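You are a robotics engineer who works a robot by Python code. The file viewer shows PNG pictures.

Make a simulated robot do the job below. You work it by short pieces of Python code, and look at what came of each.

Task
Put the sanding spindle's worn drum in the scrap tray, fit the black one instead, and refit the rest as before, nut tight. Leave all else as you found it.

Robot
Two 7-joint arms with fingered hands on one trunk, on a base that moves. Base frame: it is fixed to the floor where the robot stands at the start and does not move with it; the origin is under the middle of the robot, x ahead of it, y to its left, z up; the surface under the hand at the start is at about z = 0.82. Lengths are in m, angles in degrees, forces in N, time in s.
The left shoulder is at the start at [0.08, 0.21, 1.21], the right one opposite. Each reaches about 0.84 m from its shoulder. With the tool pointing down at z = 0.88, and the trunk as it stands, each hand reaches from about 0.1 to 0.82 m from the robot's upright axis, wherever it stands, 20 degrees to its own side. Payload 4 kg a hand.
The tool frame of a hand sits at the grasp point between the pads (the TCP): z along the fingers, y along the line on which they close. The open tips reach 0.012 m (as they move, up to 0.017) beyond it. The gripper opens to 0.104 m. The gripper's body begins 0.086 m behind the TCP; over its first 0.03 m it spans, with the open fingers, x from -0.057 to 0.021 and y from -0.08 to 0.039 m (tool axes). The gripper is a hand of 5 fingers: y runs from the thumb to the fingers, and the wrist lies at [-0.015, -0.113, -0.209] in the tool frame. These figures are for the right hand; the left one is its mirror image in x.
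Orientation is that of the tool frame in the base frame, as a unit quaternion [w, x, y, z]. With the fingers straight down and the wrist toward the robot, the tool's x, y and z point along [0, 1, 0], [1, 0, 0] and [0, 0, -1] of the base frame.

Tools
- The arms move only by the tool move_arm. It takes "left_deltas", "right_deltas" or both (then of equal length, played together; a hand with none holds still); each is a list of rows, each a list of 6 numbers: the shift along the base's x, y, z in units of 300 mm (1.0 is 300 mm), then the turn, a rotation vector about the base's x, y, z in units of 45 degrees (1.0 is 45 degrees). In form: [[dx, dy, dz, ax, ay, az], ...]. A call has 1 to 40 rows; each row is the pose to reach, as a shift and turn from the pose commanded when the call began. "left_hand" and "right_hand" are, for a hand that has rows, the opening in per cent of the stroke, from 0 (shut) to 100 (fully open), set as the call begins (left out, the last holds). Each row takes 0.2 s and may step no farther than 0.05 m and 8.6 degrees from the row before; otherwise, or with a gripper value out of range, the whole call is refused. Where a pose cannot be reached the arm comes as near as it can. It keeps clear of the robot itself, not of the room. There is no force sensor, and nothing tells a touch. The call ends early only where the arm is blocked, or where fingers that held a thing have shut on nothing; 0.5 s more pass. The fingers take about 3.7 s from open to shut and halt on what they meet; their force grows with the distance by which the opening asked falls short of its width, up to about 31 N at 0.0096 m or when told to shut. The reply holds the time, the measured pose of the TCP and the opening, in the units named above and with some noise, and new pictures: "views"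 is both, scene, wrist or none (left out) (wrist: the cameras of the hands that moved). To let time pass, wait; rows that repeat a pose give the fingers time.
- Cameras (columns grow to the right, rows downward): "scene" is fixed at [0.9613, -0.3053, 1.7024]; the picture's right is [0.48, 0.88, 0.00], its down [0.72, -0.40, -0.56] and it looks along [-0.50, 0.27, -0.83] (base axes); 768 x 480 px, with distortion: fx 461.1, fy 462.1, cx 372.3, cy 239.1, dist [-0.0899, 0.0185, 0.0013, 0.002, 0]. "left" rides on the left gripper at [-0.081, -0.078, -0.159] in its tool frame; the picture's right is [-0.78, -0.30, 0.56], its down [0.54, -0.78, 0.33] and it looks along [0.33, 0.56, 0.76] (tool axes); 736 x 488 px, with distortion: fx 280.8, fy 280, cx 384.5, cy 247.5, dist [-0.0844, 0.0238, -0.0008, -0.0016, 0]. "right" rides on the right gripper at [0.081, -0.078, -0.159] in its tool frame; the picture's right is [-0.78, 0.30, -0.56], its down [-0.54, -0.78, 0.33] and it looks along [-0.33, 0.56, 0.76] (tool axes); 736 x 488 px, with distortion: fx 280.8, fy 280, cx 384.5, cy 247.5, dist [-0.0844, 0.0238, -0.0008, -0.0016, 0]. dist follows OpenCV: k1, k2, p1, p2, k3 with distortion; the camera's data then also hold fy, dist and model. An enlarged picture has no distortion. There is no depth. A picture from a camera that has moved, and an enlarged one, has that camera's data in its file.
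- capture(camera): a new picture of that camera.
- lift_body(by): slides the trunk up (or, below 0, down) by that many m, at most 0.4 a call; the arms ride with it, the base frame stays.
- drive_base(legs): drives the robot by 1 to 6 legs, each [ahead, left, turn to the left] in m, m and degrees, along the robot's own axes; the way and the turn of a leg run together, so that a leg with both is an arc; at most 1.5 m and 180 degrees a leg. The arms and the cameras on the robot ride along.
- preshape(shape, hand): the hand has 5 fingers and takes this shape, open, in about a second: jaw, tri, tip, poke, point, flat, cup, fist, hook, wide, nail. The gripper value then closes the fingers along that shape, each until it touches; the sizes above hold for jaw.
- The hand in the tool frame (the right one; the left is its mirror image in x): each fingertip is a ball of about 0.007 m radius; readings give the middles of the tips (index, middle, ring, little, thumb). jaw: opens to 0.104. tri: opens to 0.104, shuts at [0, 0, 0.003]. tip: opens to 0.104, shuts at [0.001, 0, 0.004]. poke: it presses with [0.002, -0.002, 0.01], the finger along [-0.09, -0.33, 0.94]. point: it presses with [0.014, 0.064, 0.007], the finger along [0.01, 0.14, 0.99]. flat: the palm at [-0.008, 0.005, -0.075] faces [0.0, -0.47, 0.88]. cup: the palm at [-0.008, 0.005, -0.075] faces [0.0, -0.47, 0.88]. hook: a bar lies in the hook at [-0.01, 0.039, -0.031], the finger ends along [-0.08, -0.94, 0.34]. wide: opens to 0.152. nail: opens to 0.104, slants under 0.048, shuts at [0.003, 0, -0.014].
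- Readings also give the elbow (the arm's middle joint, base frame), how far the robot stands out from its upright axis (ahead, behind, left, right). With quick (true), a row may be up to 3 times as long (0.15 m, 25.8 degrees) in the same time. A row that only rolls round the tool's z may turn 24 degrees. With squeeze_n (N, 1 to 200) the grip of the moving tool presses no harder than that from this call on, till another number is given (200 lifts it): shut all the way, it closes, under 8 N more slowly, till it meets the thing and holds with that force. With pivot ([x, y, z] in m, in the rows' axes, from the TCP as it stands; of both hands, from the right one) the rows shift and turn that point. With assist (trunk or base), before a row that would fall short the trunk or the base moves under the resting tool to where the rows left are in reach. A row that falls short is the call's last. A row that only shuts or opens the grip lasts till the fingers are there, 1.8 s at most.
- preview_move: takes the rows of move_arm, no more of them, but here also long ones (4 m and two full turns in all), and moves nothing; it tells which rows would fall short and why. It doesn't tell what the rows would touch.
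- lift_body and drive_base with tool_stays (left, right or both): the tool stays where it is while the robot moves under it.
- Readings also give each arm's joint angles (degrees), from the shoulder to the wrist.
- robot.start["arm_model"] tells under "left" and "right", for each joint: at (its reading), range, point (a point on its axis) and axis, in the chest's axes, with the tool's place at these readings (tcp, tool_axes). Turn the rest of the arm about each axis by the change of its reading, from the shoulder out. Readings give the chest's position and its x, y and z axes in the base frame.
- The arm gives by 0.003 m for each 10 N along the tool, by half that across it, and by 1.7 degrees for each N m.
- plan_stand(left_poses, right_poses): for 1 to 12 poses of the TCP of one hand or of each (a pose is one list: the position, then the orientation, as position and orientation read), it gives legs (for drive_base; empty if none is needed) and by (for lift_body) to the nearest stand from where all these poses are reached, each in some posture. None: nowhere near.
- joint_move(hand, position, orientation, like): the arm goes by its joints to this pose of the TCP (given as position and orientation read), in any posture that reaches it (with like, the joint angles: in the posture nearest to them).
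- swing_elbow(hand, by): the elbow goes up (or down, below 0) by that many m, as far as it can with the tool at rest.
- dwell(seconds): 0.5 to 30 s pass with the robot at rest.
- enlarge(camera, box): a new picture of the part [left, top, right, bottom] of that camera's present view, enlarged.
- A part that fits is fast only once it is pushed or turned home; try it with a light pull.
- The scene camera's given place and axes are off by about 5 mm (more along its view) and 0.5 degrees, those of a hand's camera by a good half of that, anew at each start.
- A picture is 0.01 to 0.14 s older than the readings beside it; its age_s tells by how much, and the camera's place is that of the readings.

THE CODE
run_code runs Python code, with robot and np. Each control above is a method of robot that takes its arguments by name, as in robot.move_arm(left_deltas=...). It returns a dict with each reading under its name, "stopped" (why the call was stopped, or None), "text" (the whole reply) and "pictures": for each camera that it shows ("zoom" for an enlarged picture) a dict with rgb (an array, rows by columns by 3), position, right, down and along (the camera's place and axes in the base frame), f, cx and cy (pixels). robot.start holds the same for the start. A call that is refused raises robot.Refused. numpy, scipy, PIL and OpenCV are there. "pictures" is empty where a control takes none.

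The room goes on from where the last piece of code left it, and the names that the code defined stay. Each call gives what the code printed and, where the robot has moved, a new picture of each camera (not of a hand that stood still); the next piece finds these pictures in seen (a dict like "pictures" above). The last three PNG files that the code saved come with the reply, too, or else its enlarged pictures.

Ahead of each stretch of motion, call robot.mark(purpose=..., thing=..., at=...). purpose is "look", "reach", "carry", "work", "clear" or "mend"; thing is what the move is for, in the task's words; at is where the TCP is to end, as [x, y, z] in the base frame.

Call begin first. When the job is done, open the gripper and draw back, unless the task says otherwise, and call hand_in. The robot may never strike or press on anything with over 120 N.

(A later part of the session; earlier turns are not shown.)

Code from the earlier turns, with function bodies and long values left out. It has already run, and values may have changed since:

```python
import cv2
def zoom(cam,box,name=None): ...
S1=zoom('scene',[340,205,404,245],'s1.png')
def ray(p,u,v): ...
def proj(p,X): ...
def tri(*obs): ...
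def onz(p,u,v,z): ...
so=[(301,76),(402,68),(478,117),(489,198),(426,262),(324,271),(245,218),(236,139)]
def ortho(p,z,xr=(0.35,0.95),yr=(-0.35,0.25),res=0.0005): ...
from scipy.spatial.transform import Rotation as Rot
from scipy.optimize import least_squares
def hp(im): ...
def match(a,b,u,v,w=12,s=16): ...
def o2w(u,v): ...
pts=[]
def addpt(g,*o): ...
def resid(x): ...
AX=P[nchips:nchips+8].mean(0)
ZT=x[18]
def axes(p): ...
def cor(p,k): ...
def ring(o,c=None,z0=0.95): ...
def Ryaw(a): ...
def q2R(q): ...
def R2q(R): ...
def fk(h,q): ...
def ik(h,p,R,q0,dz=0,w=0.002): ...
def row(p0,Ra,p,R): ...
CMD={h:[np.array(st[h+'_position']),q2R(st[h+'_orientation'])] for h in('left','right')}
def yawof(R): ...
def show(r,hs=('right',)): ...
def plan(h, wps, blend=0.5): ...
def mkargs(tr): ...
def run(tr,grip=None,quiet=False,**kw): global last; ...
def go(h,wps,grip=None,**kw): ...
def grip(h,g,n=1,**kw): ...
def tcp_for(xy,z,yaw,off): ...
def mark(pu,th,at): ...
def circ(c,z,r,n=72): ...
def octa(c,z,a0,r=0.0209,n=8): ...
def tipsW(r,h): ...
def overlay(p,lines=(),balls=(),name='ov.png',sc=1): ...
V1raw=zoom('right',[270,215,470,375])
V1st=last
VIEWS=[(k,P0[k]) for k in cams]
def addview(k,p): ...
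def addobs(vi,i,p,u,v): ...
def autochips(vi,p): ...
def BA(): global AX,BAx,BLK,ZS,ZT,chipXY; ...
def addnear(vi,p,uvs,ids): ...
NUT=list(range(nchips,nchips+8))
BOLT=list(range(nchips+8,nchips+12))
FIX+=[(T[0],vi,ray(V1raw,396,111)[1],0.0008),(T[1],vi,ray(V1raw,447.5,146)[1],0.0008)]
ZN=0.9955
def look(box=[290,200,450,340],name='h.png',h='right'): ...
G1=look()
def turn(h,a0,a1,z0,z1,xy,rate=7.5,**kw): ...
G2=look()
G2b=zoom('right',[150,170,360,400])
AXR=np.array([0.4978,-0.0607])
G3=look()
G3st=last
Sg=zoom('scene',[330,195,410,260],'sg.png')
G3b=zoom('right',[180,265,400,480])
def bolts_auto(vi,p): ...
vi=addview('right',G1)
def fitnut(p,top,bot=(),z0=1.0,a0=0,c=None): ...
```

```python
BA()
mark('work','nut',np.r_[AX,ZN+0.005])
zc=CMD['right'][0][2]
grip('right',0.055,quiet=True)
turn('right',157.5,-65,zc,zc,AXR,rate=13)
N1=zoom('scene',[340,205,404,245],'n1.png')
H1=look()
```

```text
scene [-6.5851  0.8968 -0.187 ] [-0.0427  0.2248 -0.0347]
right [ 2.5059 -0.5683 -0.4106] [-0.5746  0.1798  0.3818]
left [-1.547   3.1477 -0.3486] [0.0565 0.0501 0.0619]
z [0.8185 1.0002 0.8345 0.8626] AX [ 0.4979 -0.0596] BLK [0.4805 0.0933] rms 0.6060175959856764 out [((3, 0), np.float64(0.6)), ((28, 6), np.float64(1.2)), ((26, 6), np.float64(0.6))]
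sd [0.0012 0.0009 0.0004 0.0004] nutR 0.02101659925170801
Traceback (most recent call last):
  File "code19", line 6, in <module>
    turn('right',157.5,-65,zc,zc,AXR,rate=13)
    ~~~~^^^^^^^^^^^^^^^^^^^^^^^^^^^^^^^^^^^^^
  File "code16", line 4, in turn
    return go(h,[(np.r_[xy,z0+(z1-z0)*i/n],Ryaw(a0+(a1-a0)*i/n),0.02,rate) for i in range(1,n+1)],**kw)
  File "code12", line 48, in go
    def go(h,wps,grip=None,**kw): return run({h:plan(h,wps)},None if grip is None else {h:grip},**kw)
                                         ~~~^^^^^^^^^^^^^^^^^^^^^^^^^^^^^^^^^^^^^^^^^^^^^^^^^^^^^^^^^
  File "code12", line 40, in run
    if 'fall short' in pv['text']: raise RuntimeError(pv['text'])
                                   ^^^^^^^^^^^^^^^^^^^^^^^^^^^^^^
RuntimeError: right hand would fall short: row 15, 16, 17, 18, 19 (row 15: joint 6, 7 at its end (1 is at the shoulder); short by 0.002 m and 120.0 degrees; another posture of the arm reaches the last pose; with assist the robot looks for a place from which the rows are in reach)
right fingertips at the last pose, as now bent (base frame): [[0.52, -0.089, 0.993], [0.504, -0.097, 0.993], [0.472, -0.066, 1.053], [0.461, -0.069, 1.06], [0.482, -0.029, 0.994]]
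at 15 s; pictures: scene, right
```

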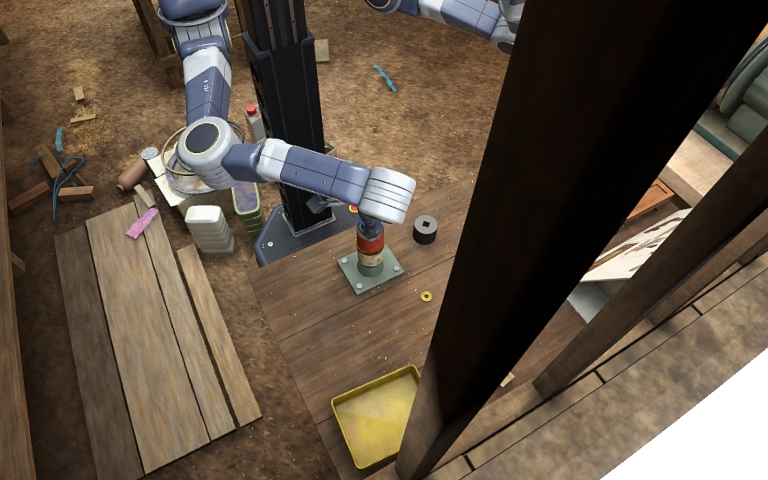

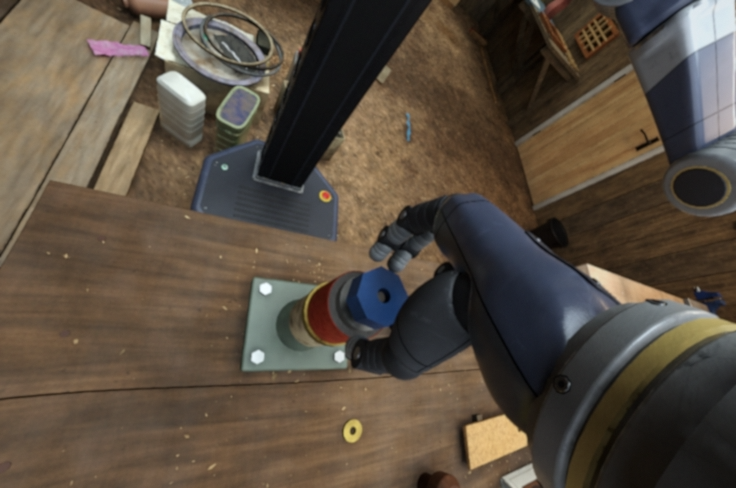

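```python
def mkargs(tr):
    n=max(len(v) for v in tr.values());a={}
    for h,v in tr.items():
        v=list(v)+[v[-1]]*(n-len(v));rows=np.array([row(*CMD[h],p,R) for p,R in v]);prev=np.zeros(3)
        for r in rows:
            m=np.linalg.norm(r[3:])
            if m>1e-6:
                alt=r[3:]*(m-8)/m
                if np.linalg.norm(alt-prev)<np.linalg.norm(r[3:]-prev): r[3:]=alt
            prev=r[3:].copy()
        a[h+'_deltas']=np.round(rows,6).tolist()
    return a
show(last)
turn('right',157.5,-65,zc,zc,AXR,rate=13)
N1=zoom('scene',[340,205,404,245],'n1.png')
H1=look()
```

```text
t 14.8 stopped None chest [0.0045, 0.0012, 1.2094] base [-0.0009, -0.0005, -0.1]
right [ 0.4975 -0.0614  0.9972] err mm [-0.3 -0.7  0.2] yaw 157.4 rot err [-0.16  0.03 -0.09] grip 0.0547
  tips [[0.0088, 0.0339, 0.0046], [-0.0089, 0.035, 0.0038], [-0.0255, -0.0072, -0.0564], [-0.0355, -0.0091, -0.0634], [0.0005, -0.0366, 0.0037]] 
  q [9.5, 84.3, -76.6, 45.7, 110.0, -113.4, -113.9] elbow [0.3725, -0.2782, 1.1777]
t 19.0 stopped None chest [0.0042, 0.0008, 1.2089] base [-0.0009, -0.0005, -0.1]
right [ 0.4966 -0.0612  0.9979] err mm [-1.2 -0.5  0.9] yaw -65.3 rot err [-0.34 -0.07 -0.29] grip 0.0547
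  tips [[0.0088, 0.0339, 0.0046], [-0.0089, 0.035, 0.0038], [-0.0245, -0.0068, -0.0546], [-0.0368, -0.0075, -0.0618], [0.0005, -0.0366, 0.0037]] 
  q [5.2, 97.3, -99.1, 81.2, 74.1, -110.7, 137.3] elbow [0.3743, -0.2551, 1.2511]
at 19 s; pictures: scene, right, n1.png, h.png
```

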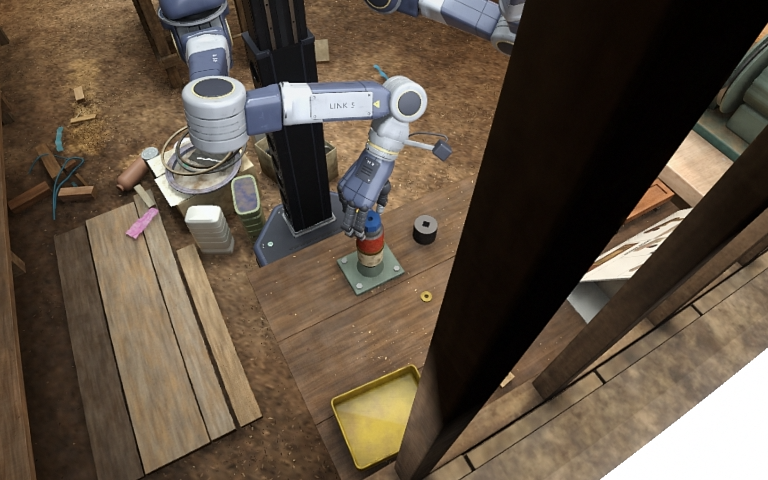

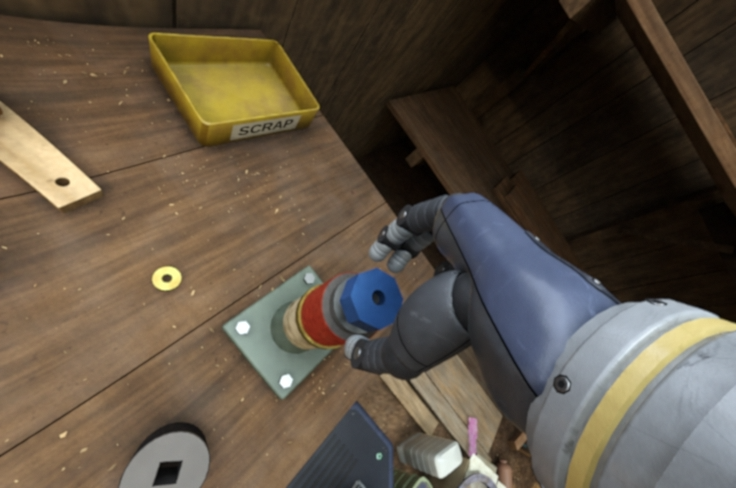

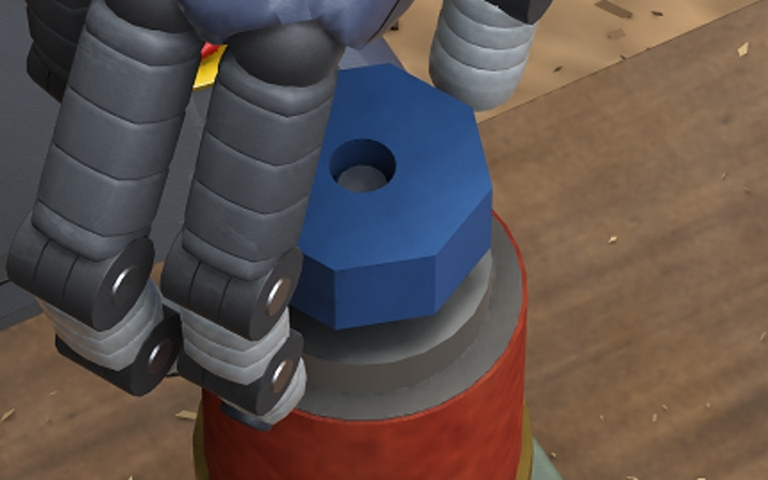

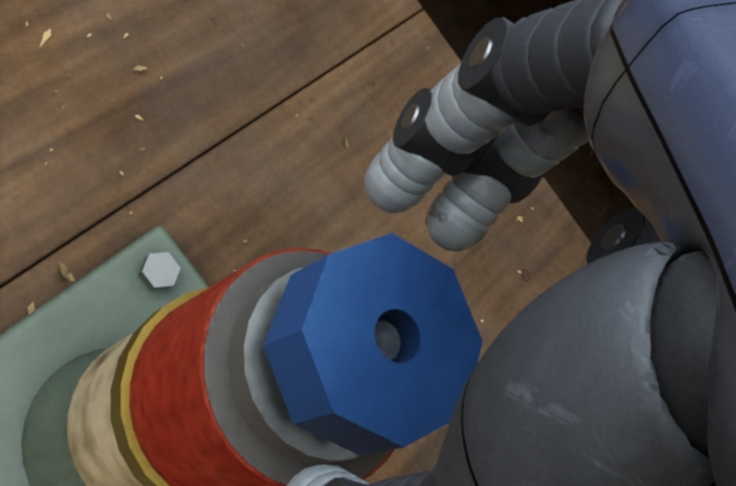

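```python
print(fitnut(cor(S1,'scene'),so,c=AX))
print(fitnut(cor(N1,'scene'),[(391,63),(473,107),(493,188),(436,255),(335,269)],[(335,329),(435,315),(491,247)],c=AX))
H1b=zoom('right',[130,230,340,400]);vi=addview('right',H1b);print(bolts_auto(vi,H1b),autochips(vi,H1b))
TR1=zoom('right',[130,15,340,155])
AXR=AX.copy()
grip('right',0.029,quiet=True)
turn('right',-65,160,zc,zc+0.003,AXR)
G=look();Sg=zoom('scene',[340,205,404,245],'sg.png')
```

```text
(array([ 1.0002, -0.3769]), np.float64(1.8))
(array([1.0011, 4.259 ]), np.float64(1.2))
3 4
t 26.8 stopped None chest [0.0053, 0.0007, 1.2093] base [-0.0009, -0.0005, -0.1]
right [ 0.4982 -0.0576  0.9989] err mm [ 0.3  2.  -1.1] yaw 159.9 rot err [ 0.53  0.23 -0.11] grip 0.0322
  tips [[0.0088, 0.0227, 0.0033], [-0.0086, 0.0234, 0.0037], [-0.0261, -0.0049, -0.0649], [-0.037, -0.0056, -0.0699], [-0.0013, -0.0252, 0.0021]] 
  q [8.9, 88.6, -86.3, 44.5, 118.9, -110.8, -117.8] elbow [0.3714, -0.2753, 1.204]
at 27 s; pictures: scene, right, h.png, sg.png
```

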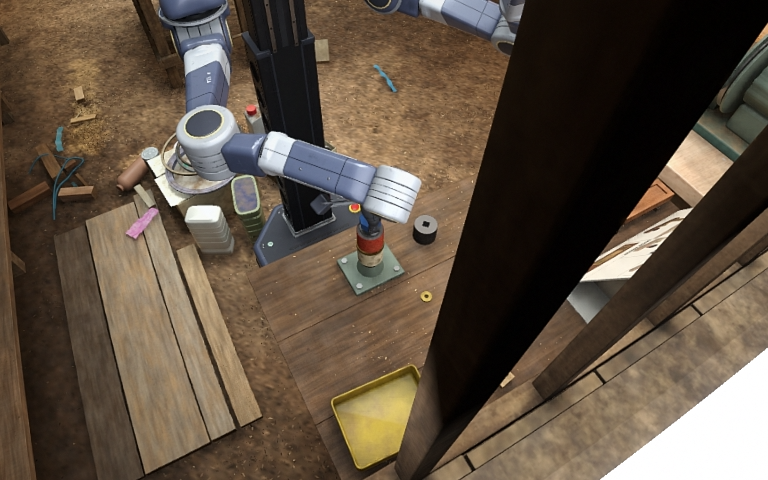

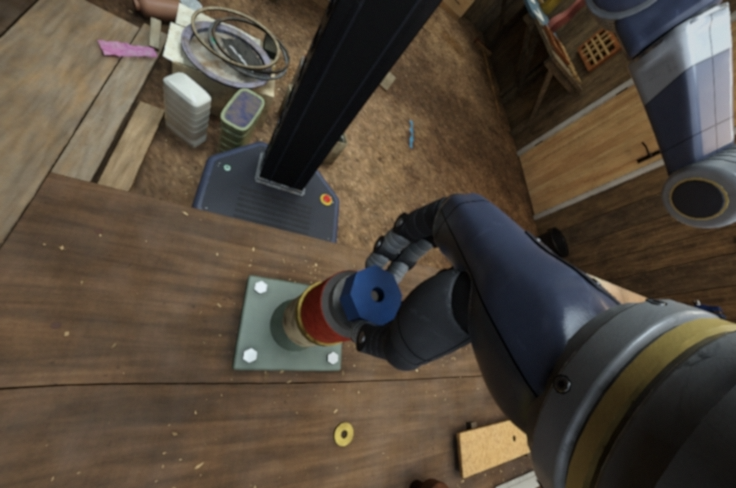

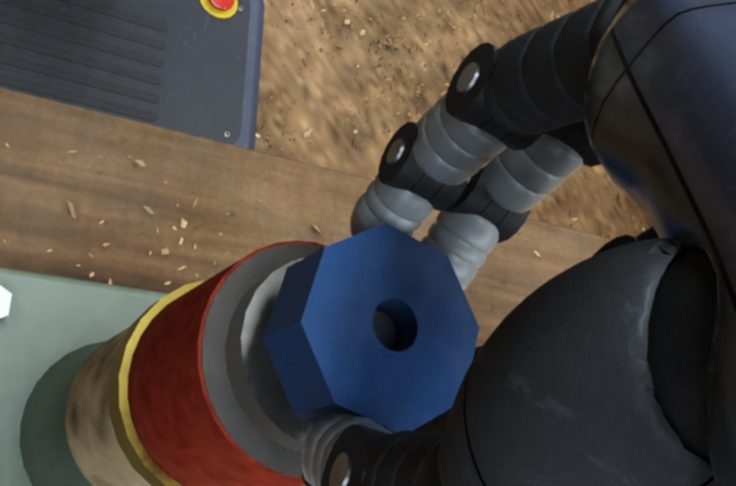

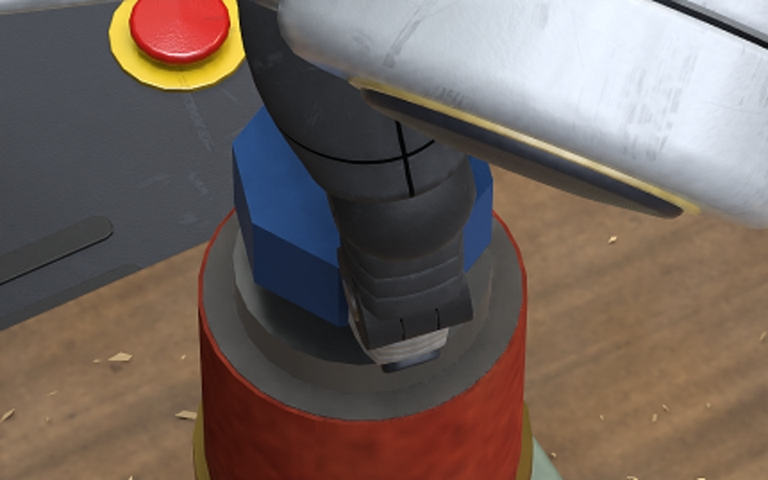

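```python
print(fitnut(cor(Sg,'scene'),[(233,148),(252,223),(493,178)],[(254,282),(339,326),(492,238)],c=AX))
```

```text
(array([1.002 , 6.7948]), np.float64(4.6))
at 27 s; pictures: none, as the robot has not moved
```

```python
def unscrew(zg):
    mark('work','nut',np.r_[AXR,zg+0.003])
    run({'right':[(np.r_[AXR,zg],CMD['right'][1])]*4},{'right':0.054},quiet=True)
    print('open',last['right_grip_width'])
    if last['right_grip_width']<0.05: raise RuntimeError('not open')
    turn('right',160,-65,zg,zg,AXR,rate=13,quiet=True)
    n=zoom('scene',[340,205,404,245],'n1.png')
    grip('right',0.029,quiet=True)
    turn('right',-65,160,zg,zg+0.0035,AXR)
    return n,look(),zoom('scene',[340,205,404,245],'sg.png')
N2,G,Sg=unscrew(0.9975)
```

```text
open 0.0542
t 40.3 stopped None chest [0.0039, 0.001, 1.2114] base [-0.0009, -0.0005, -0.1]
right [ 0.4982 -0.0579  1.0001] err mm [ 0.3  1.7 -0.9] yaw 160.4 rot err [0.12 0.23 0.37] grip 0.032
  tips [[0.0085, 0.0236, 0.0043], [-0.0087, 0.0235, 0.0031], [-0.0257, -0.0035, -0.066], [-0.0372, -0.0068, -0.0705], [-0.0011, -0.025, 0.0029]] 
  q [8.8, 88.6, -86.7, 44.4, 118.8, -111.0, -118.2] elbow [0.3714, -0.2745, 1.201]
at 40 s; pictures: scene, n1.png, h.png, sg.png
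```

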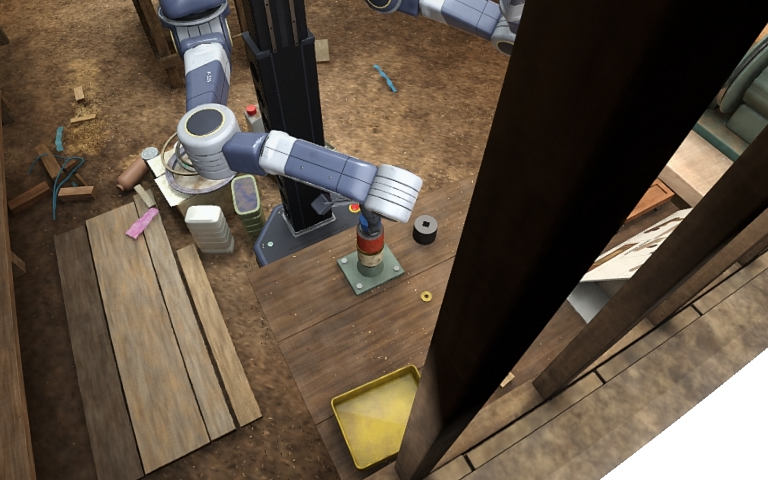

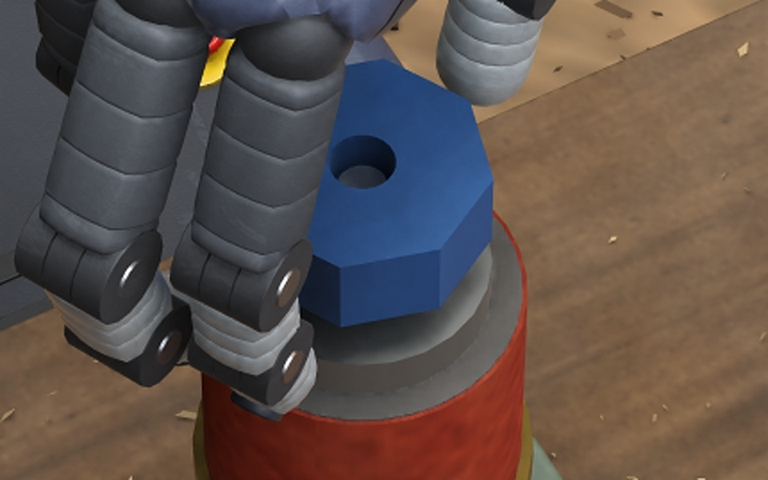

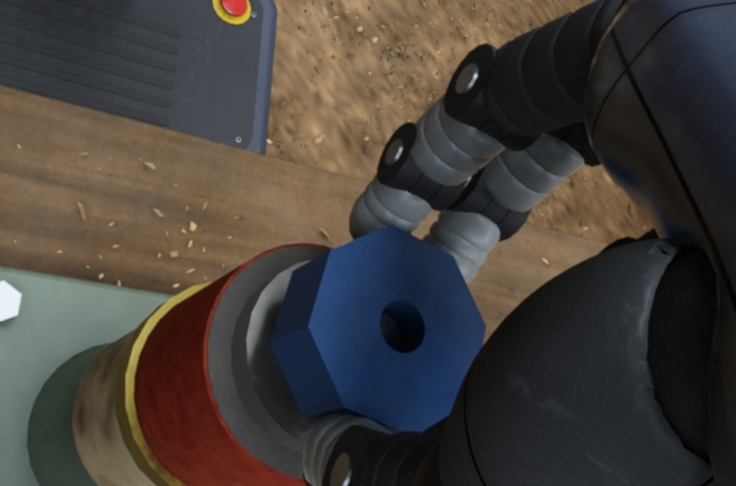

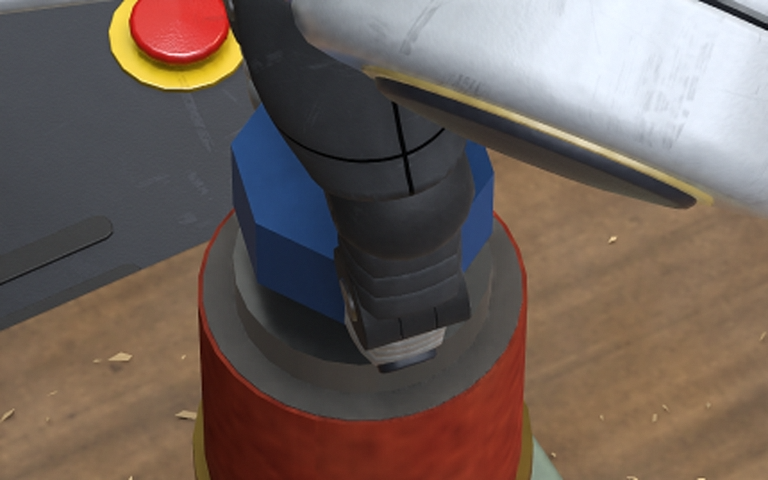

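```python
print(fitnut(cor(N2,'scene'),[(385,59),(470,100),(493,181),(441,249),(340,267)],[(340,327),(440,308),(492,240)],c=AX))
print(fitnut(cor(Sg,'scene'),[(231,147),(255,223),(494,174)],[(257,281),(493,234)],c=AX))
print(fitnut(cor(Sg,'scene'),[(231,147),(255,223),(494,174)],[(257,281),(493,234)]))
```

```text
(array([1.0019, 6.6705]), np.float64(1.8))
(array([1.0026, 8.308 ]), np.float64(3.0))
(array([ 1.0035,  8.3898,  0.4984, -0.06  ]), np.float64(3.0))
at 40 s; pictures: none, as the robot has not moved
```

```python
N3,G,Sg=unscrew(0.9982)
```

```text
open 0.0537
t 53.8 stopped None chest [0.005, 0.0018, 1.2071] base [-0.0009, -0.0005, -0.1]
right [ 0.4977 -0.0583  1.001 ] err mm [-0.2  1.3 -0.7] yaw 160.2 rot err [0.51 0.08 0.21] grip 0.0315
  tips [[0.0081, 0.0235, 0.0044], [-0.0091, 0.0235, 0.004], [-0.0247, -0.0046, -0.0651], [-0.0364, -0.0047, -0.0699], [-0.0008, -0.0254, 0.0032]] 
  q [9.2, 90.0, -88.9, 45.0, 121.4, -110.2, -118.5] elbow [0.3741, -0.2789, 1.2075]
at 54 s; pictures: scene, n1.png, h.png, sg.png
```

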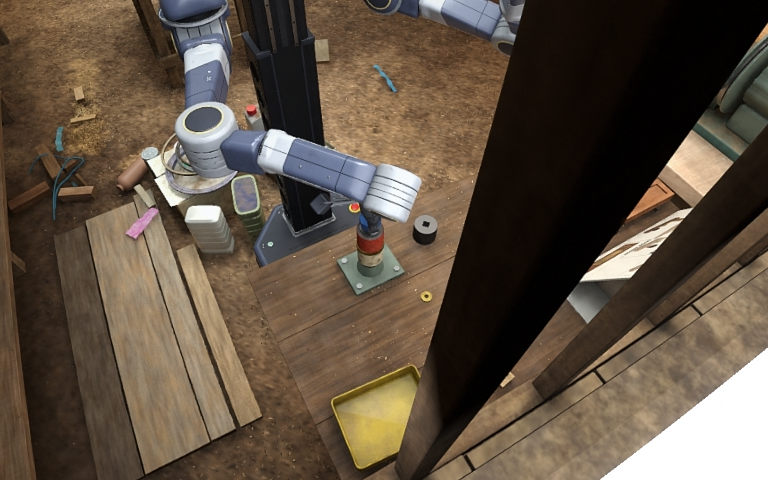

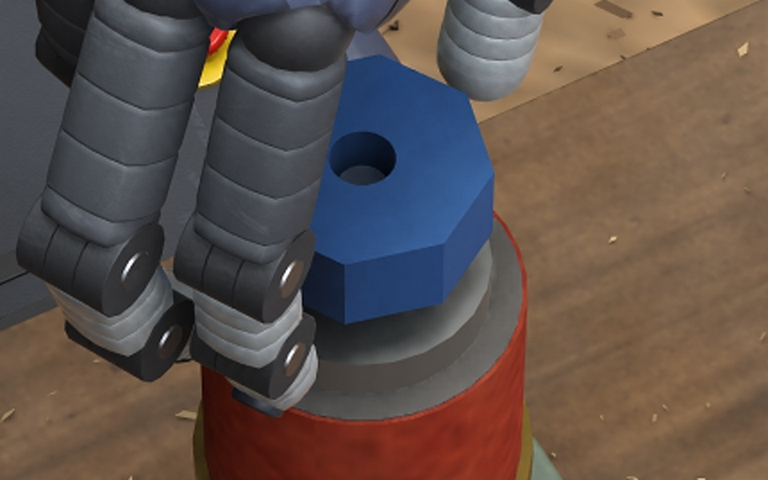

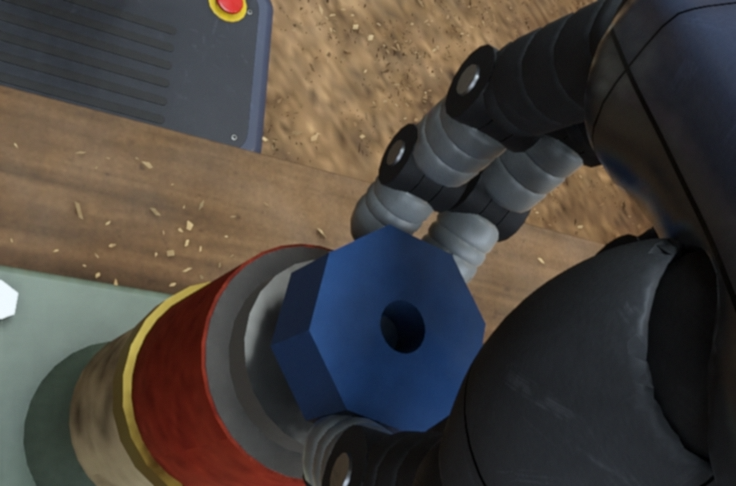

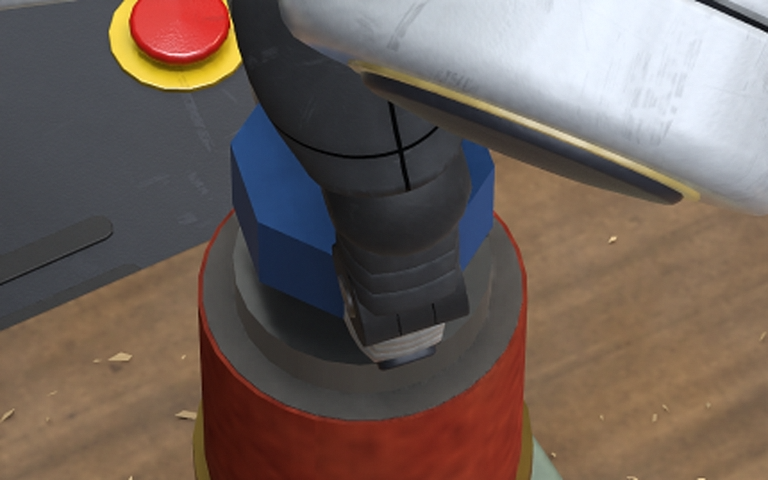

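```python
print(fitnut(cor(N3,'scene'),[(381,54),(468,94),(494,175),(444,243),(344,264)],[(345,324),(443,303),(493,234)],c=AX))
print(fitnut(cor(Sg,'scene'),[(231,147),(258,222),(494,168)],[(260,281),(493,228)],c=AX))
run({'right':[(np.r_[AXR+[0,0.001],1.003],Ryaw(160)),(np.r_[AXR+[0,0.001],1.0045],Ryaw(160))]})
G=look();Sg=zoom('scene',[340,205,404,245],'sg.png')
```

```text
(array([1.0029, 8.3845]), np.float64(2.5))
(array([ 1.0034, 10.0503]), np.float64(2.9))
t 54.6 stopped None chest [0.0059, 0.0011, 1.2076] base [-0.0009, -0.0005, -0.1]
right [ 0.498  -0.0579  1.0014] err mm [ 0.1  0.7 -3.1] yaw 160.4 rot err [0.25 0.04 0.37] grip 0.0324
  tips [[0.0087, 0.0233, 0.0033], [-0.0091, 0.0235, 0.004], [-0.0247, -0.0046, -0.0651], [-0.0364, -0.0047, -0.0699], [0.0, -0.0234, 0.0031]] 
  q [9.0, 90.1, -88.8, 44.9, 121.3, -110.3, -118.4] elbow [0.3712, -0.276, 1.2113]
at 55 s; pictures: scene, h.png, sg.png
```

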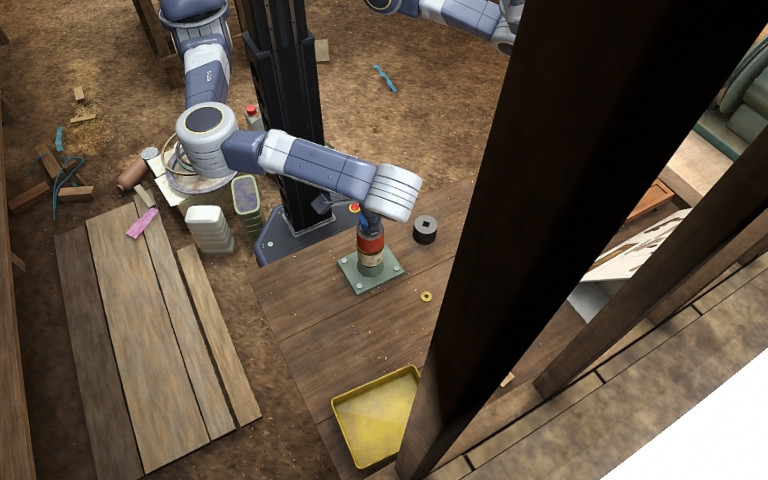

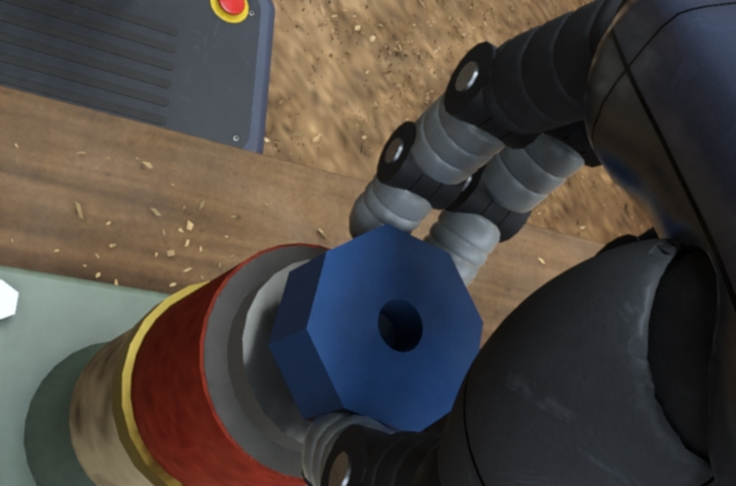

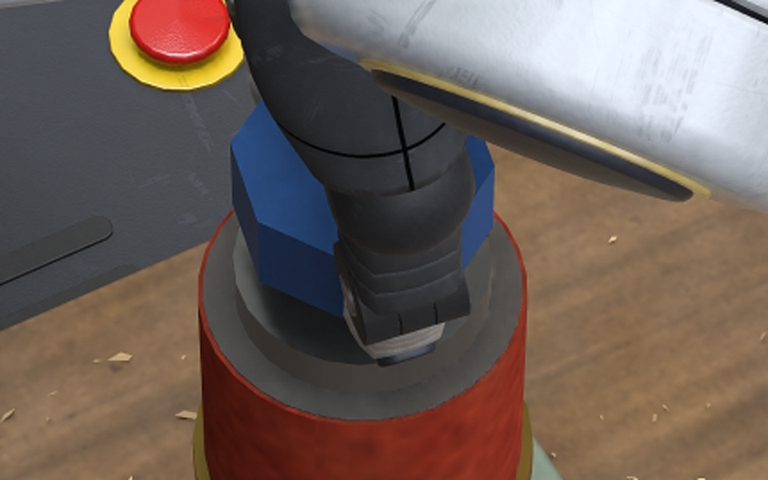

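```python
def unscrew(zg,a0=-62,a1=163):
    mark('work','nut',np.r_[AXR,zg+0.005])
    a=yawof(CMD['right'][1])
    run({'right':[(np.r_[AXR,zg],CMD['right'][1])]*4},{'right':0.054},quiet=True)
    if last['right_grip_width']<0.05: raise RuntimeError('not open')
    turn('right',a,a0,zg,zg,AXR,rate=13,quiet=True)
    n=zoom('scene',[340,205,404,245],'n1.png')
    grip('right',0.029,quiet=True)
    turn('right',a0,a1,zg,zg+0.0055,AXR)
    return n,look(),zoom('scene',[340,205,404,245],'sg.png')
N4,G,Sg=unscrew(0.9995)
```

```text
t 68.0 stopped None chest [0.005, 0.0011, 1.2074] base [-0.0009, -0.0005, -0.1]
right [ 0.4987 -0.0571  1.0021] err mm [ 0.8  2.5 -2.9] yaw 163.0 rot err [0.37 0.27 0.01] grip 0.0314
  tips [[0.0092, 0.0226, 0.0039], [-0.0092, 0.0231, 0.0048], [-0.0254, -0.005, -0.0651], [-0.0367, -0.0058, -0.0702], [0.0006, -0.0252, 0.004]] 
  q [7.7, 89.5, -86.9, 43.4, 119.0, -112.8, -120.5] elbow [0.3741, -0.2688, 1.2035]
at 68 s; pictures: scene, n1.png, h.png, sg.png
```

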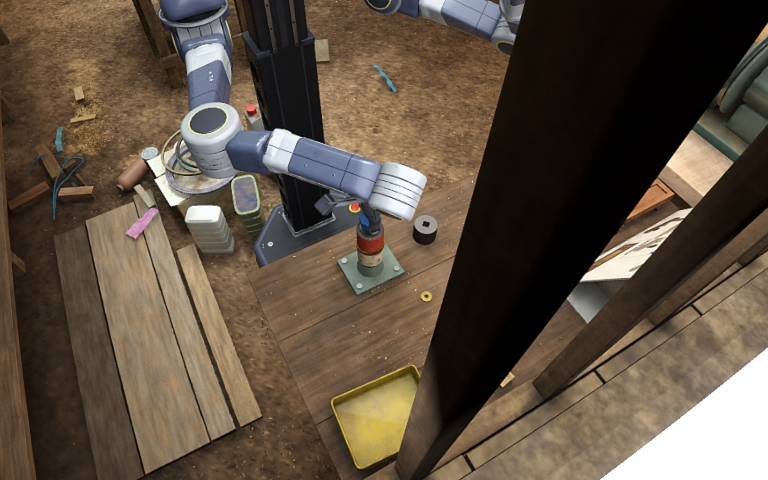

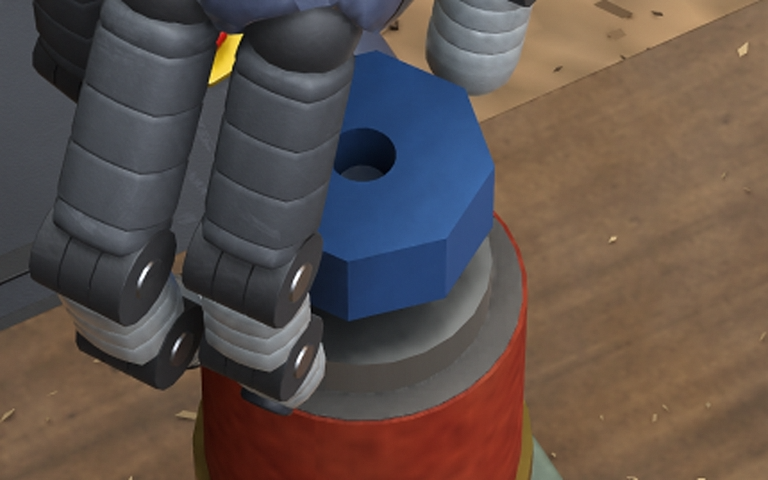

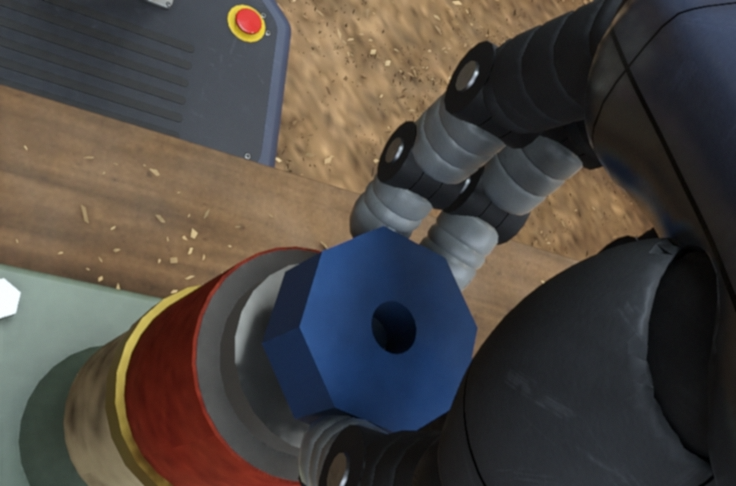

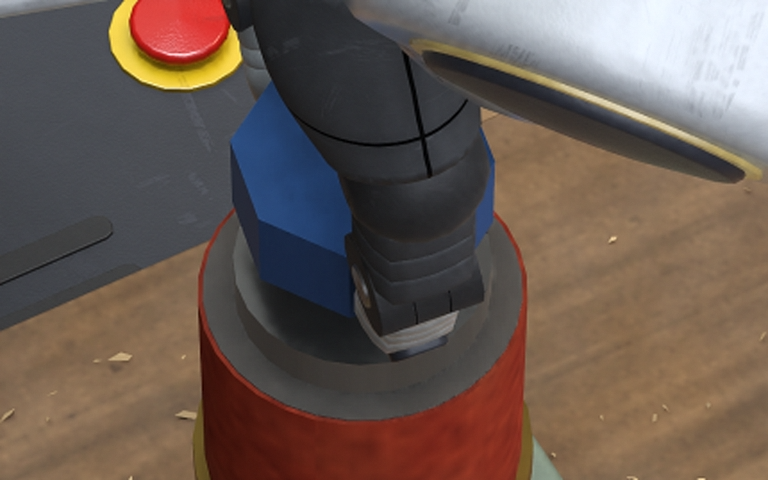

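```python
zg=0.9995;nstroke=5
for i in range(2):
    zg+=0.00094;nstroke+=1
    N5,G,Sg=unscrew(zg)
    e=last['right_position'][2]-CMD['right'][0][2]
    if e>-0.0017: break
print(nstroke,zg,e)
```

```text
t 81.4 stopped None chest [0.0056, 0.0012, 1.2092] base [-0.0009, -0.0005, -0.1]
right [ 0.4982 -0.0577  1.0033] err mm [ 0.3  1.9 -2.6] yaw 163.0 rot err [ 0.57 -0.    0.01] grip 0.0322
  tips [[0.0086, 0.0233, 0.0039], [-0.0089, 0.0228, 0.0044], [-0.0255, -0.0042, -0.0667], [-0.0372, -0.0061, -0.0708], [-0.0001, -0.0257, 0.0033]] 
  q [8.0, 89.3, -86.8, 43.8, 118.8, -112.4, -120.5] elbow [0.3735, -0.2719, 1.2061]
t 95.1 stopped None chest [0.0043, 0.0012, 1.2083] base [-0.0009, -0.0005, -0.1]
right [ 0.4975 -0.059   1.0066] err mm [-0.4  0.6 -0.3] yaw 163.2 rot err [0.34 0.11 0.17] grip 0.0328
  tips [[0.0091, 0.0243, 0.0038], [-0.0092, 0.0237, 0.0035], [-0.0245, -0.0039, -0.0664], [-0.0369, -0.0061, -0.0699], [0.0003, -0.0241, 0.0031]] 
  q [7.7, 89.6, -86.2, 43.2, 118.6, -113.4, -120.7] elbow [0.3753, -0.2678, 1.2063]
7 1.00138 -0.000280000000000058
at 95 s; pictures: scene, right, n1.png, h.png, sg.png
```

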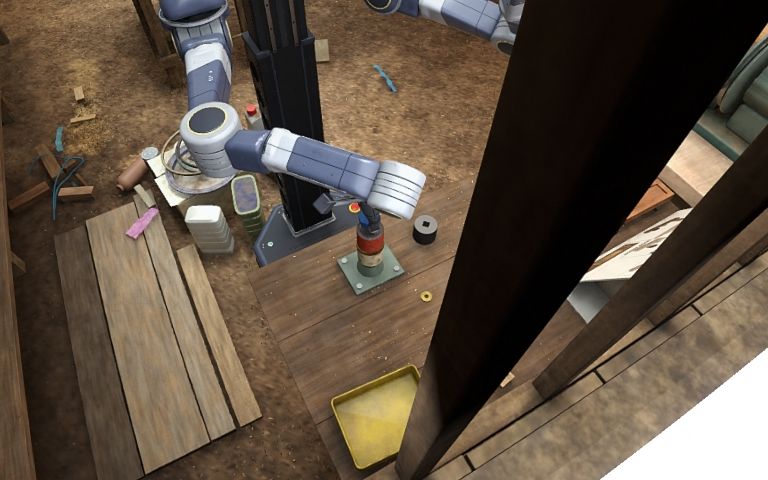

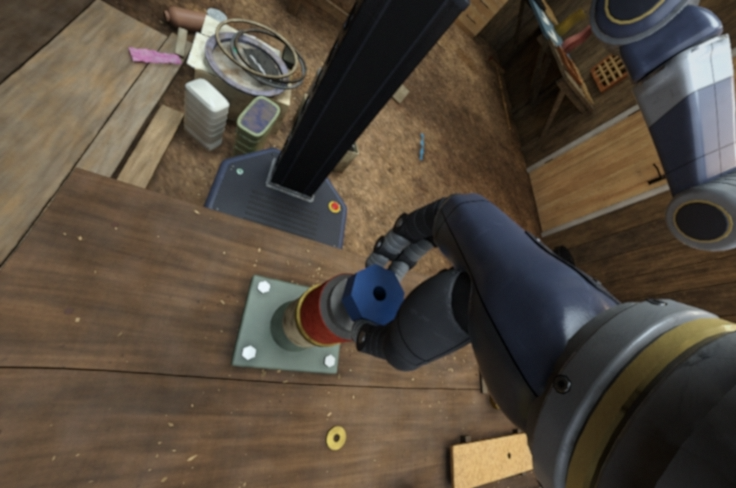

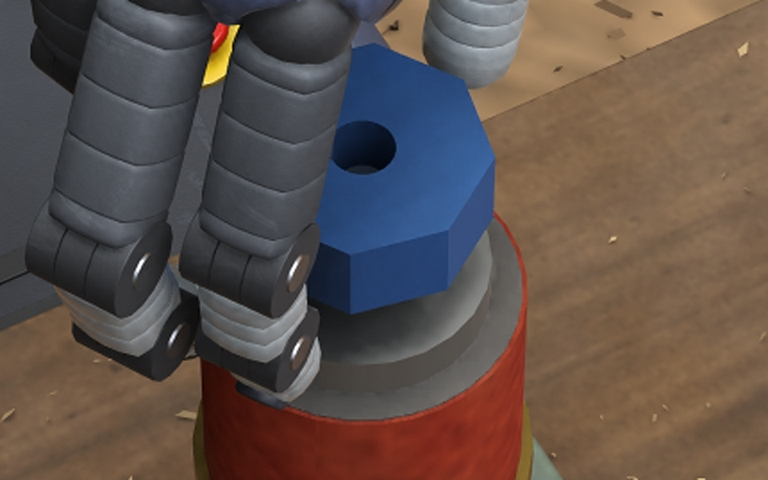

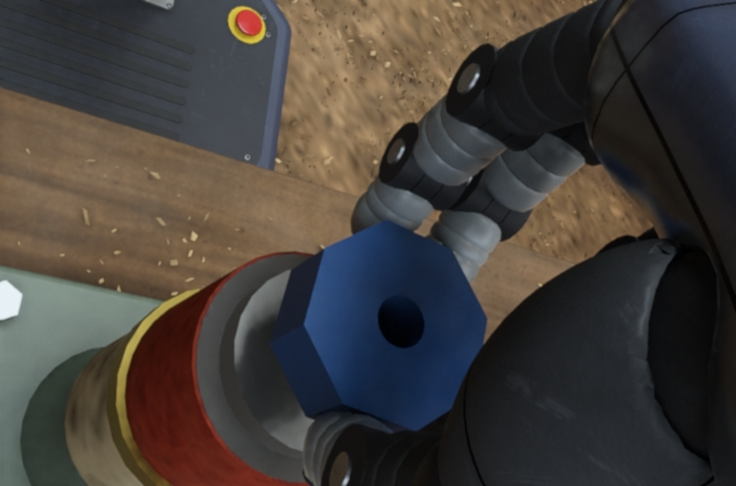

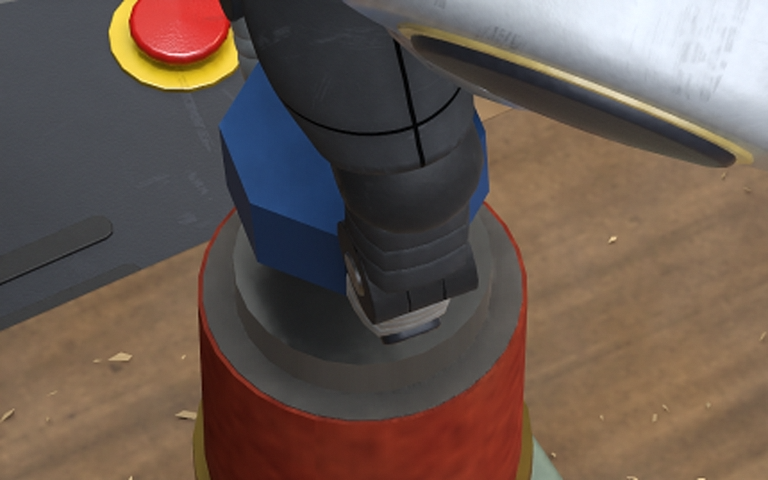

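```python
NUTXY=np.array([0.50,-0.195])
mark('carry','nut',np.r_[NUTXY,0.839])
go('right',[(np.r_[AXR,1.028],Ryaw(163),0.006),(np.r_[AXR+[0,-0.005],1.045],Ryaw(155),0.015),(np.r_[0.50,-0.14,1.035],Ryaw(100),0.03,8),(np.r_[NUTXY,0.94],Ryaw(45),0.03,8),(np.r_[NUTXY,0.862],Ryaw(30),0.025)])
G=look();Sg=zoom('scene',[340,205,404,245],'sg.png');Sn=zoom('scene',[270,260,360,330],'sn.png')
```

```text
t 100.3 stopped None chest [0.005, 0.0003, 1.2096] base [-0.0009, -0.0005, -0.1]
right [ 0.4973 -0.1954  0.862 ] err mm [-2.7 -0.4  0. ] yaw 30.1 rot err [ 0.14 -0.21  0.1 ] grip 0.0326
  tips [[0.0088, 0.0228, 0.0039], [-0.0078, 0.0231, 0.0038], [-0.0245, -0.0039, -0.0664], [-0.0369, -0.0061, -0.0699], [0.0003, -0.0241, 0.0031]] 
  q [58.8, 83.3, -114.3, 99.6, 61.8, -32.1, 25.8] elbow [0.2183, -0.4748, 1.1857]
at 100 s; pictures: scene, right, h.png, sg.png, sn.png
```

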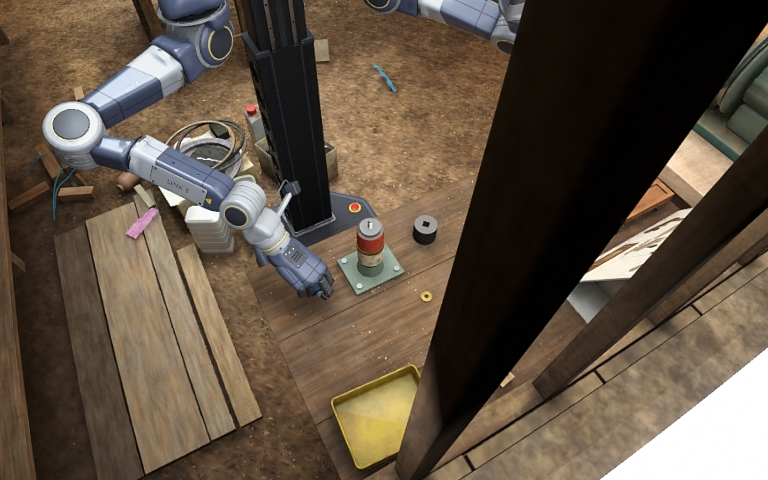

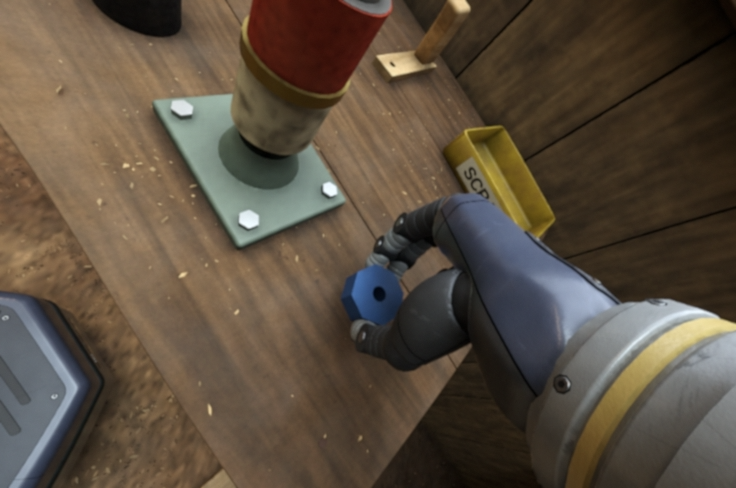

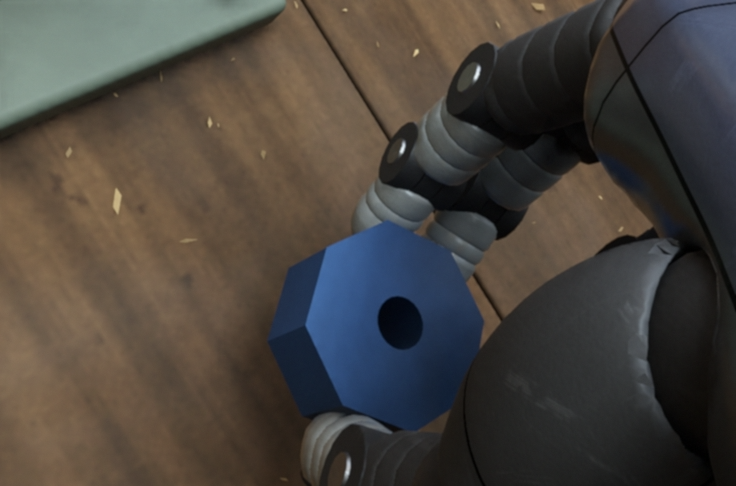

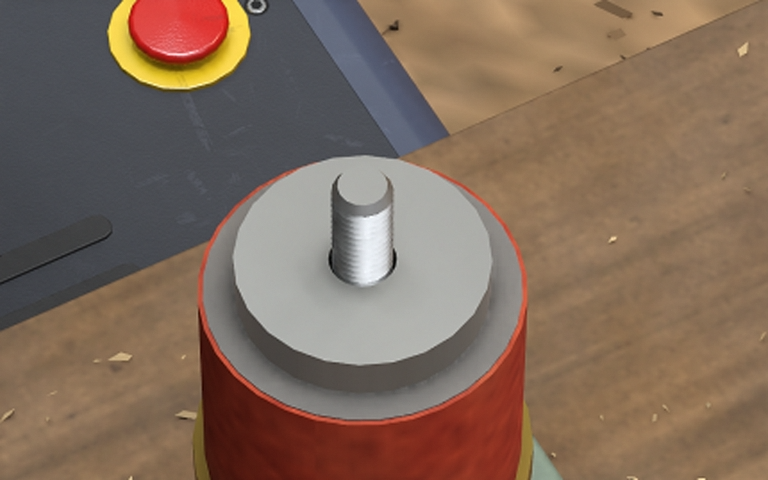

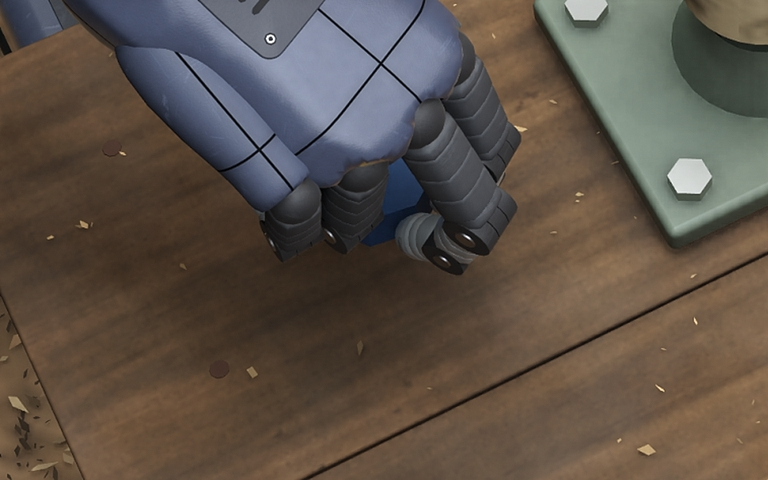

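```python
def nut6(p,top,bot,c0,a0):
    def model(x,dz):
        R=Rot.from_rotvec(np.radians([x[3],x[4],0])).as_matrix()
        return octa([0,0],dz,x[5])@R.T+x[:3]
    def f(x):
        r=[]
        for l,dz in((top,0),(bot,-0.0164)):
            U=proj(p,model(x,dz))
            for u in l: r+=list(U[np.argmin(np.linalg.norm(U-u,axis=1))]-u)
        return r
    s=least_squares(f,[*c0,0,0,a0],x_scale=[0.001]*3+[1]*3);return s.x,np.abs(s.fun).max().round(1)
print(nut6(cor(G,'right'),[(386,221),(451,254),(483,323),(326,249),(305,323),(345,405),(413,431)],[(288,269),(269,340),(304,415)],np.array(last['right_position'])+[0,0,0.004],30-22.5+5))
print(nut6(cor(G3,'right'),[(394,221),(457,256),(485,329),(328,247),(306,316),(341,400)],[(294,262),(270,332),(301,409)],np.array(G3st['right_position'])+[0,0,0.004],4))
SV=zoom('right',[160,0,420,250],'sv.png');SVst=last
for i in range(3):
    c=robot.capture(camera='right');print({k:v for k,v in c.items() if k in('right_position','time')},c['pictures']['right']['position'])
```

```text
(array([ 0.4993, -0.1951,  0.8652, -0.6273, -0.234 , 13.8796]), np.float64(2.1))
(array([ 0.4971, -0.0588,  0.9994,  1.7087,  1.098 ,  3.2815]), np.float64(4.1))
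{} [ 0.3899 -0.1655  1.0199]
{} [ 0.3899 -0.1655  1.0199]
{} [ 0.3899 -0.1655  1.0199]
at 100 s; pictures: sv.png
```

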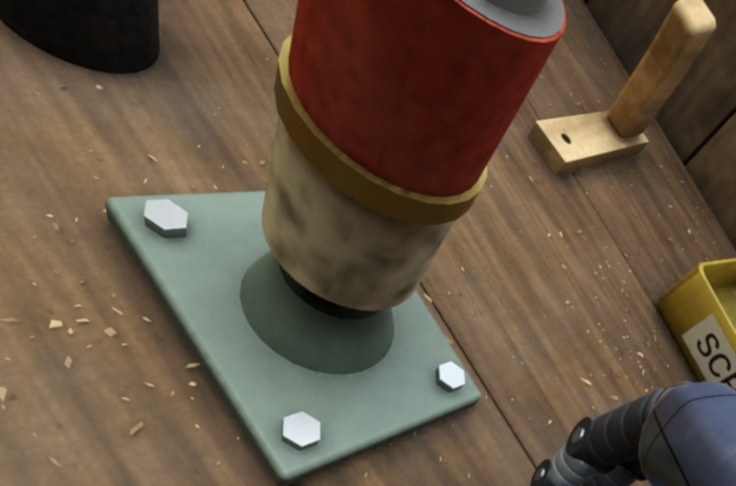

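```python
vi=addview('right',SV);print(bolts_auto(vi,SV),autochips(vi,SV),autochips(vi,G))
FIX.clear();BA()
mark('carry','nut',np.r_[NUTXY,ZT+0.0195])
go('right',[(np.r_[NUTXY,ZT+0.026],Ryaw(30),0.01),(np.r_[NUTXY,ZT+0.0193],Ryaw(30),0.003)])
G=look()
overlay(cor(V1raw,'right'),[octa(AX,ZS[1],0),circ(AX,ZS[1]-0.0326,0.0268)],tipsW(V1st,'right'),'ov1.png',2)
```

```text
3 5 2
scene [-6.8162  0.7203  1.104 ] [-0.0392  0.217  -0.0545]
right [ 2.6879 -0.0001 -0.3581] [-0.5278  0.1702  0.3941]
left [-0.7023  2.717  -0.6075] [0.0275 0.0279 0.0655]
z [0.8191 1.0004 0.8354 0.8632] AX [ 0.4976 -0.06  ] BLK [0.4803 0.0927] rms 0.7870393823205406 out [((3, 0), np.float64(0.6)), ((28, 6), np.float64(1.2)), ((2, 7), np.float64(2.5))]
sd [0.0019 0.0018 0.0004 0.0004] nutR 0.020982149756279985
t 101.8 stopped None chest [0.005, 0.0003, 1.2096] base [-0.0009, -0.0005, -0.1]
right [ 0.499  -0.1971  0.8383] err mm [-1.  -2.1 -0.1] yaw 30.1 rot err [ 0.14 -0.21  0.1 ] grip 0.0332
  tips [[0.0082, 0.0244, 0.0044], [-0.0103, 0.0232, 0.0032], [-0.0245, -0.0039, -0.0664], [-0.0369, -0.0061, -0.0699], [0.0012, -0.0237, 0.0031]] 
  q [58.5, 79.7, -115.8, 97.0, 58.7, -30.8, 25.5] elbow [0.2173, -0.4716, 1.1649]
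at 102 s; pictures: scene, right, h.png, ov1.png
```

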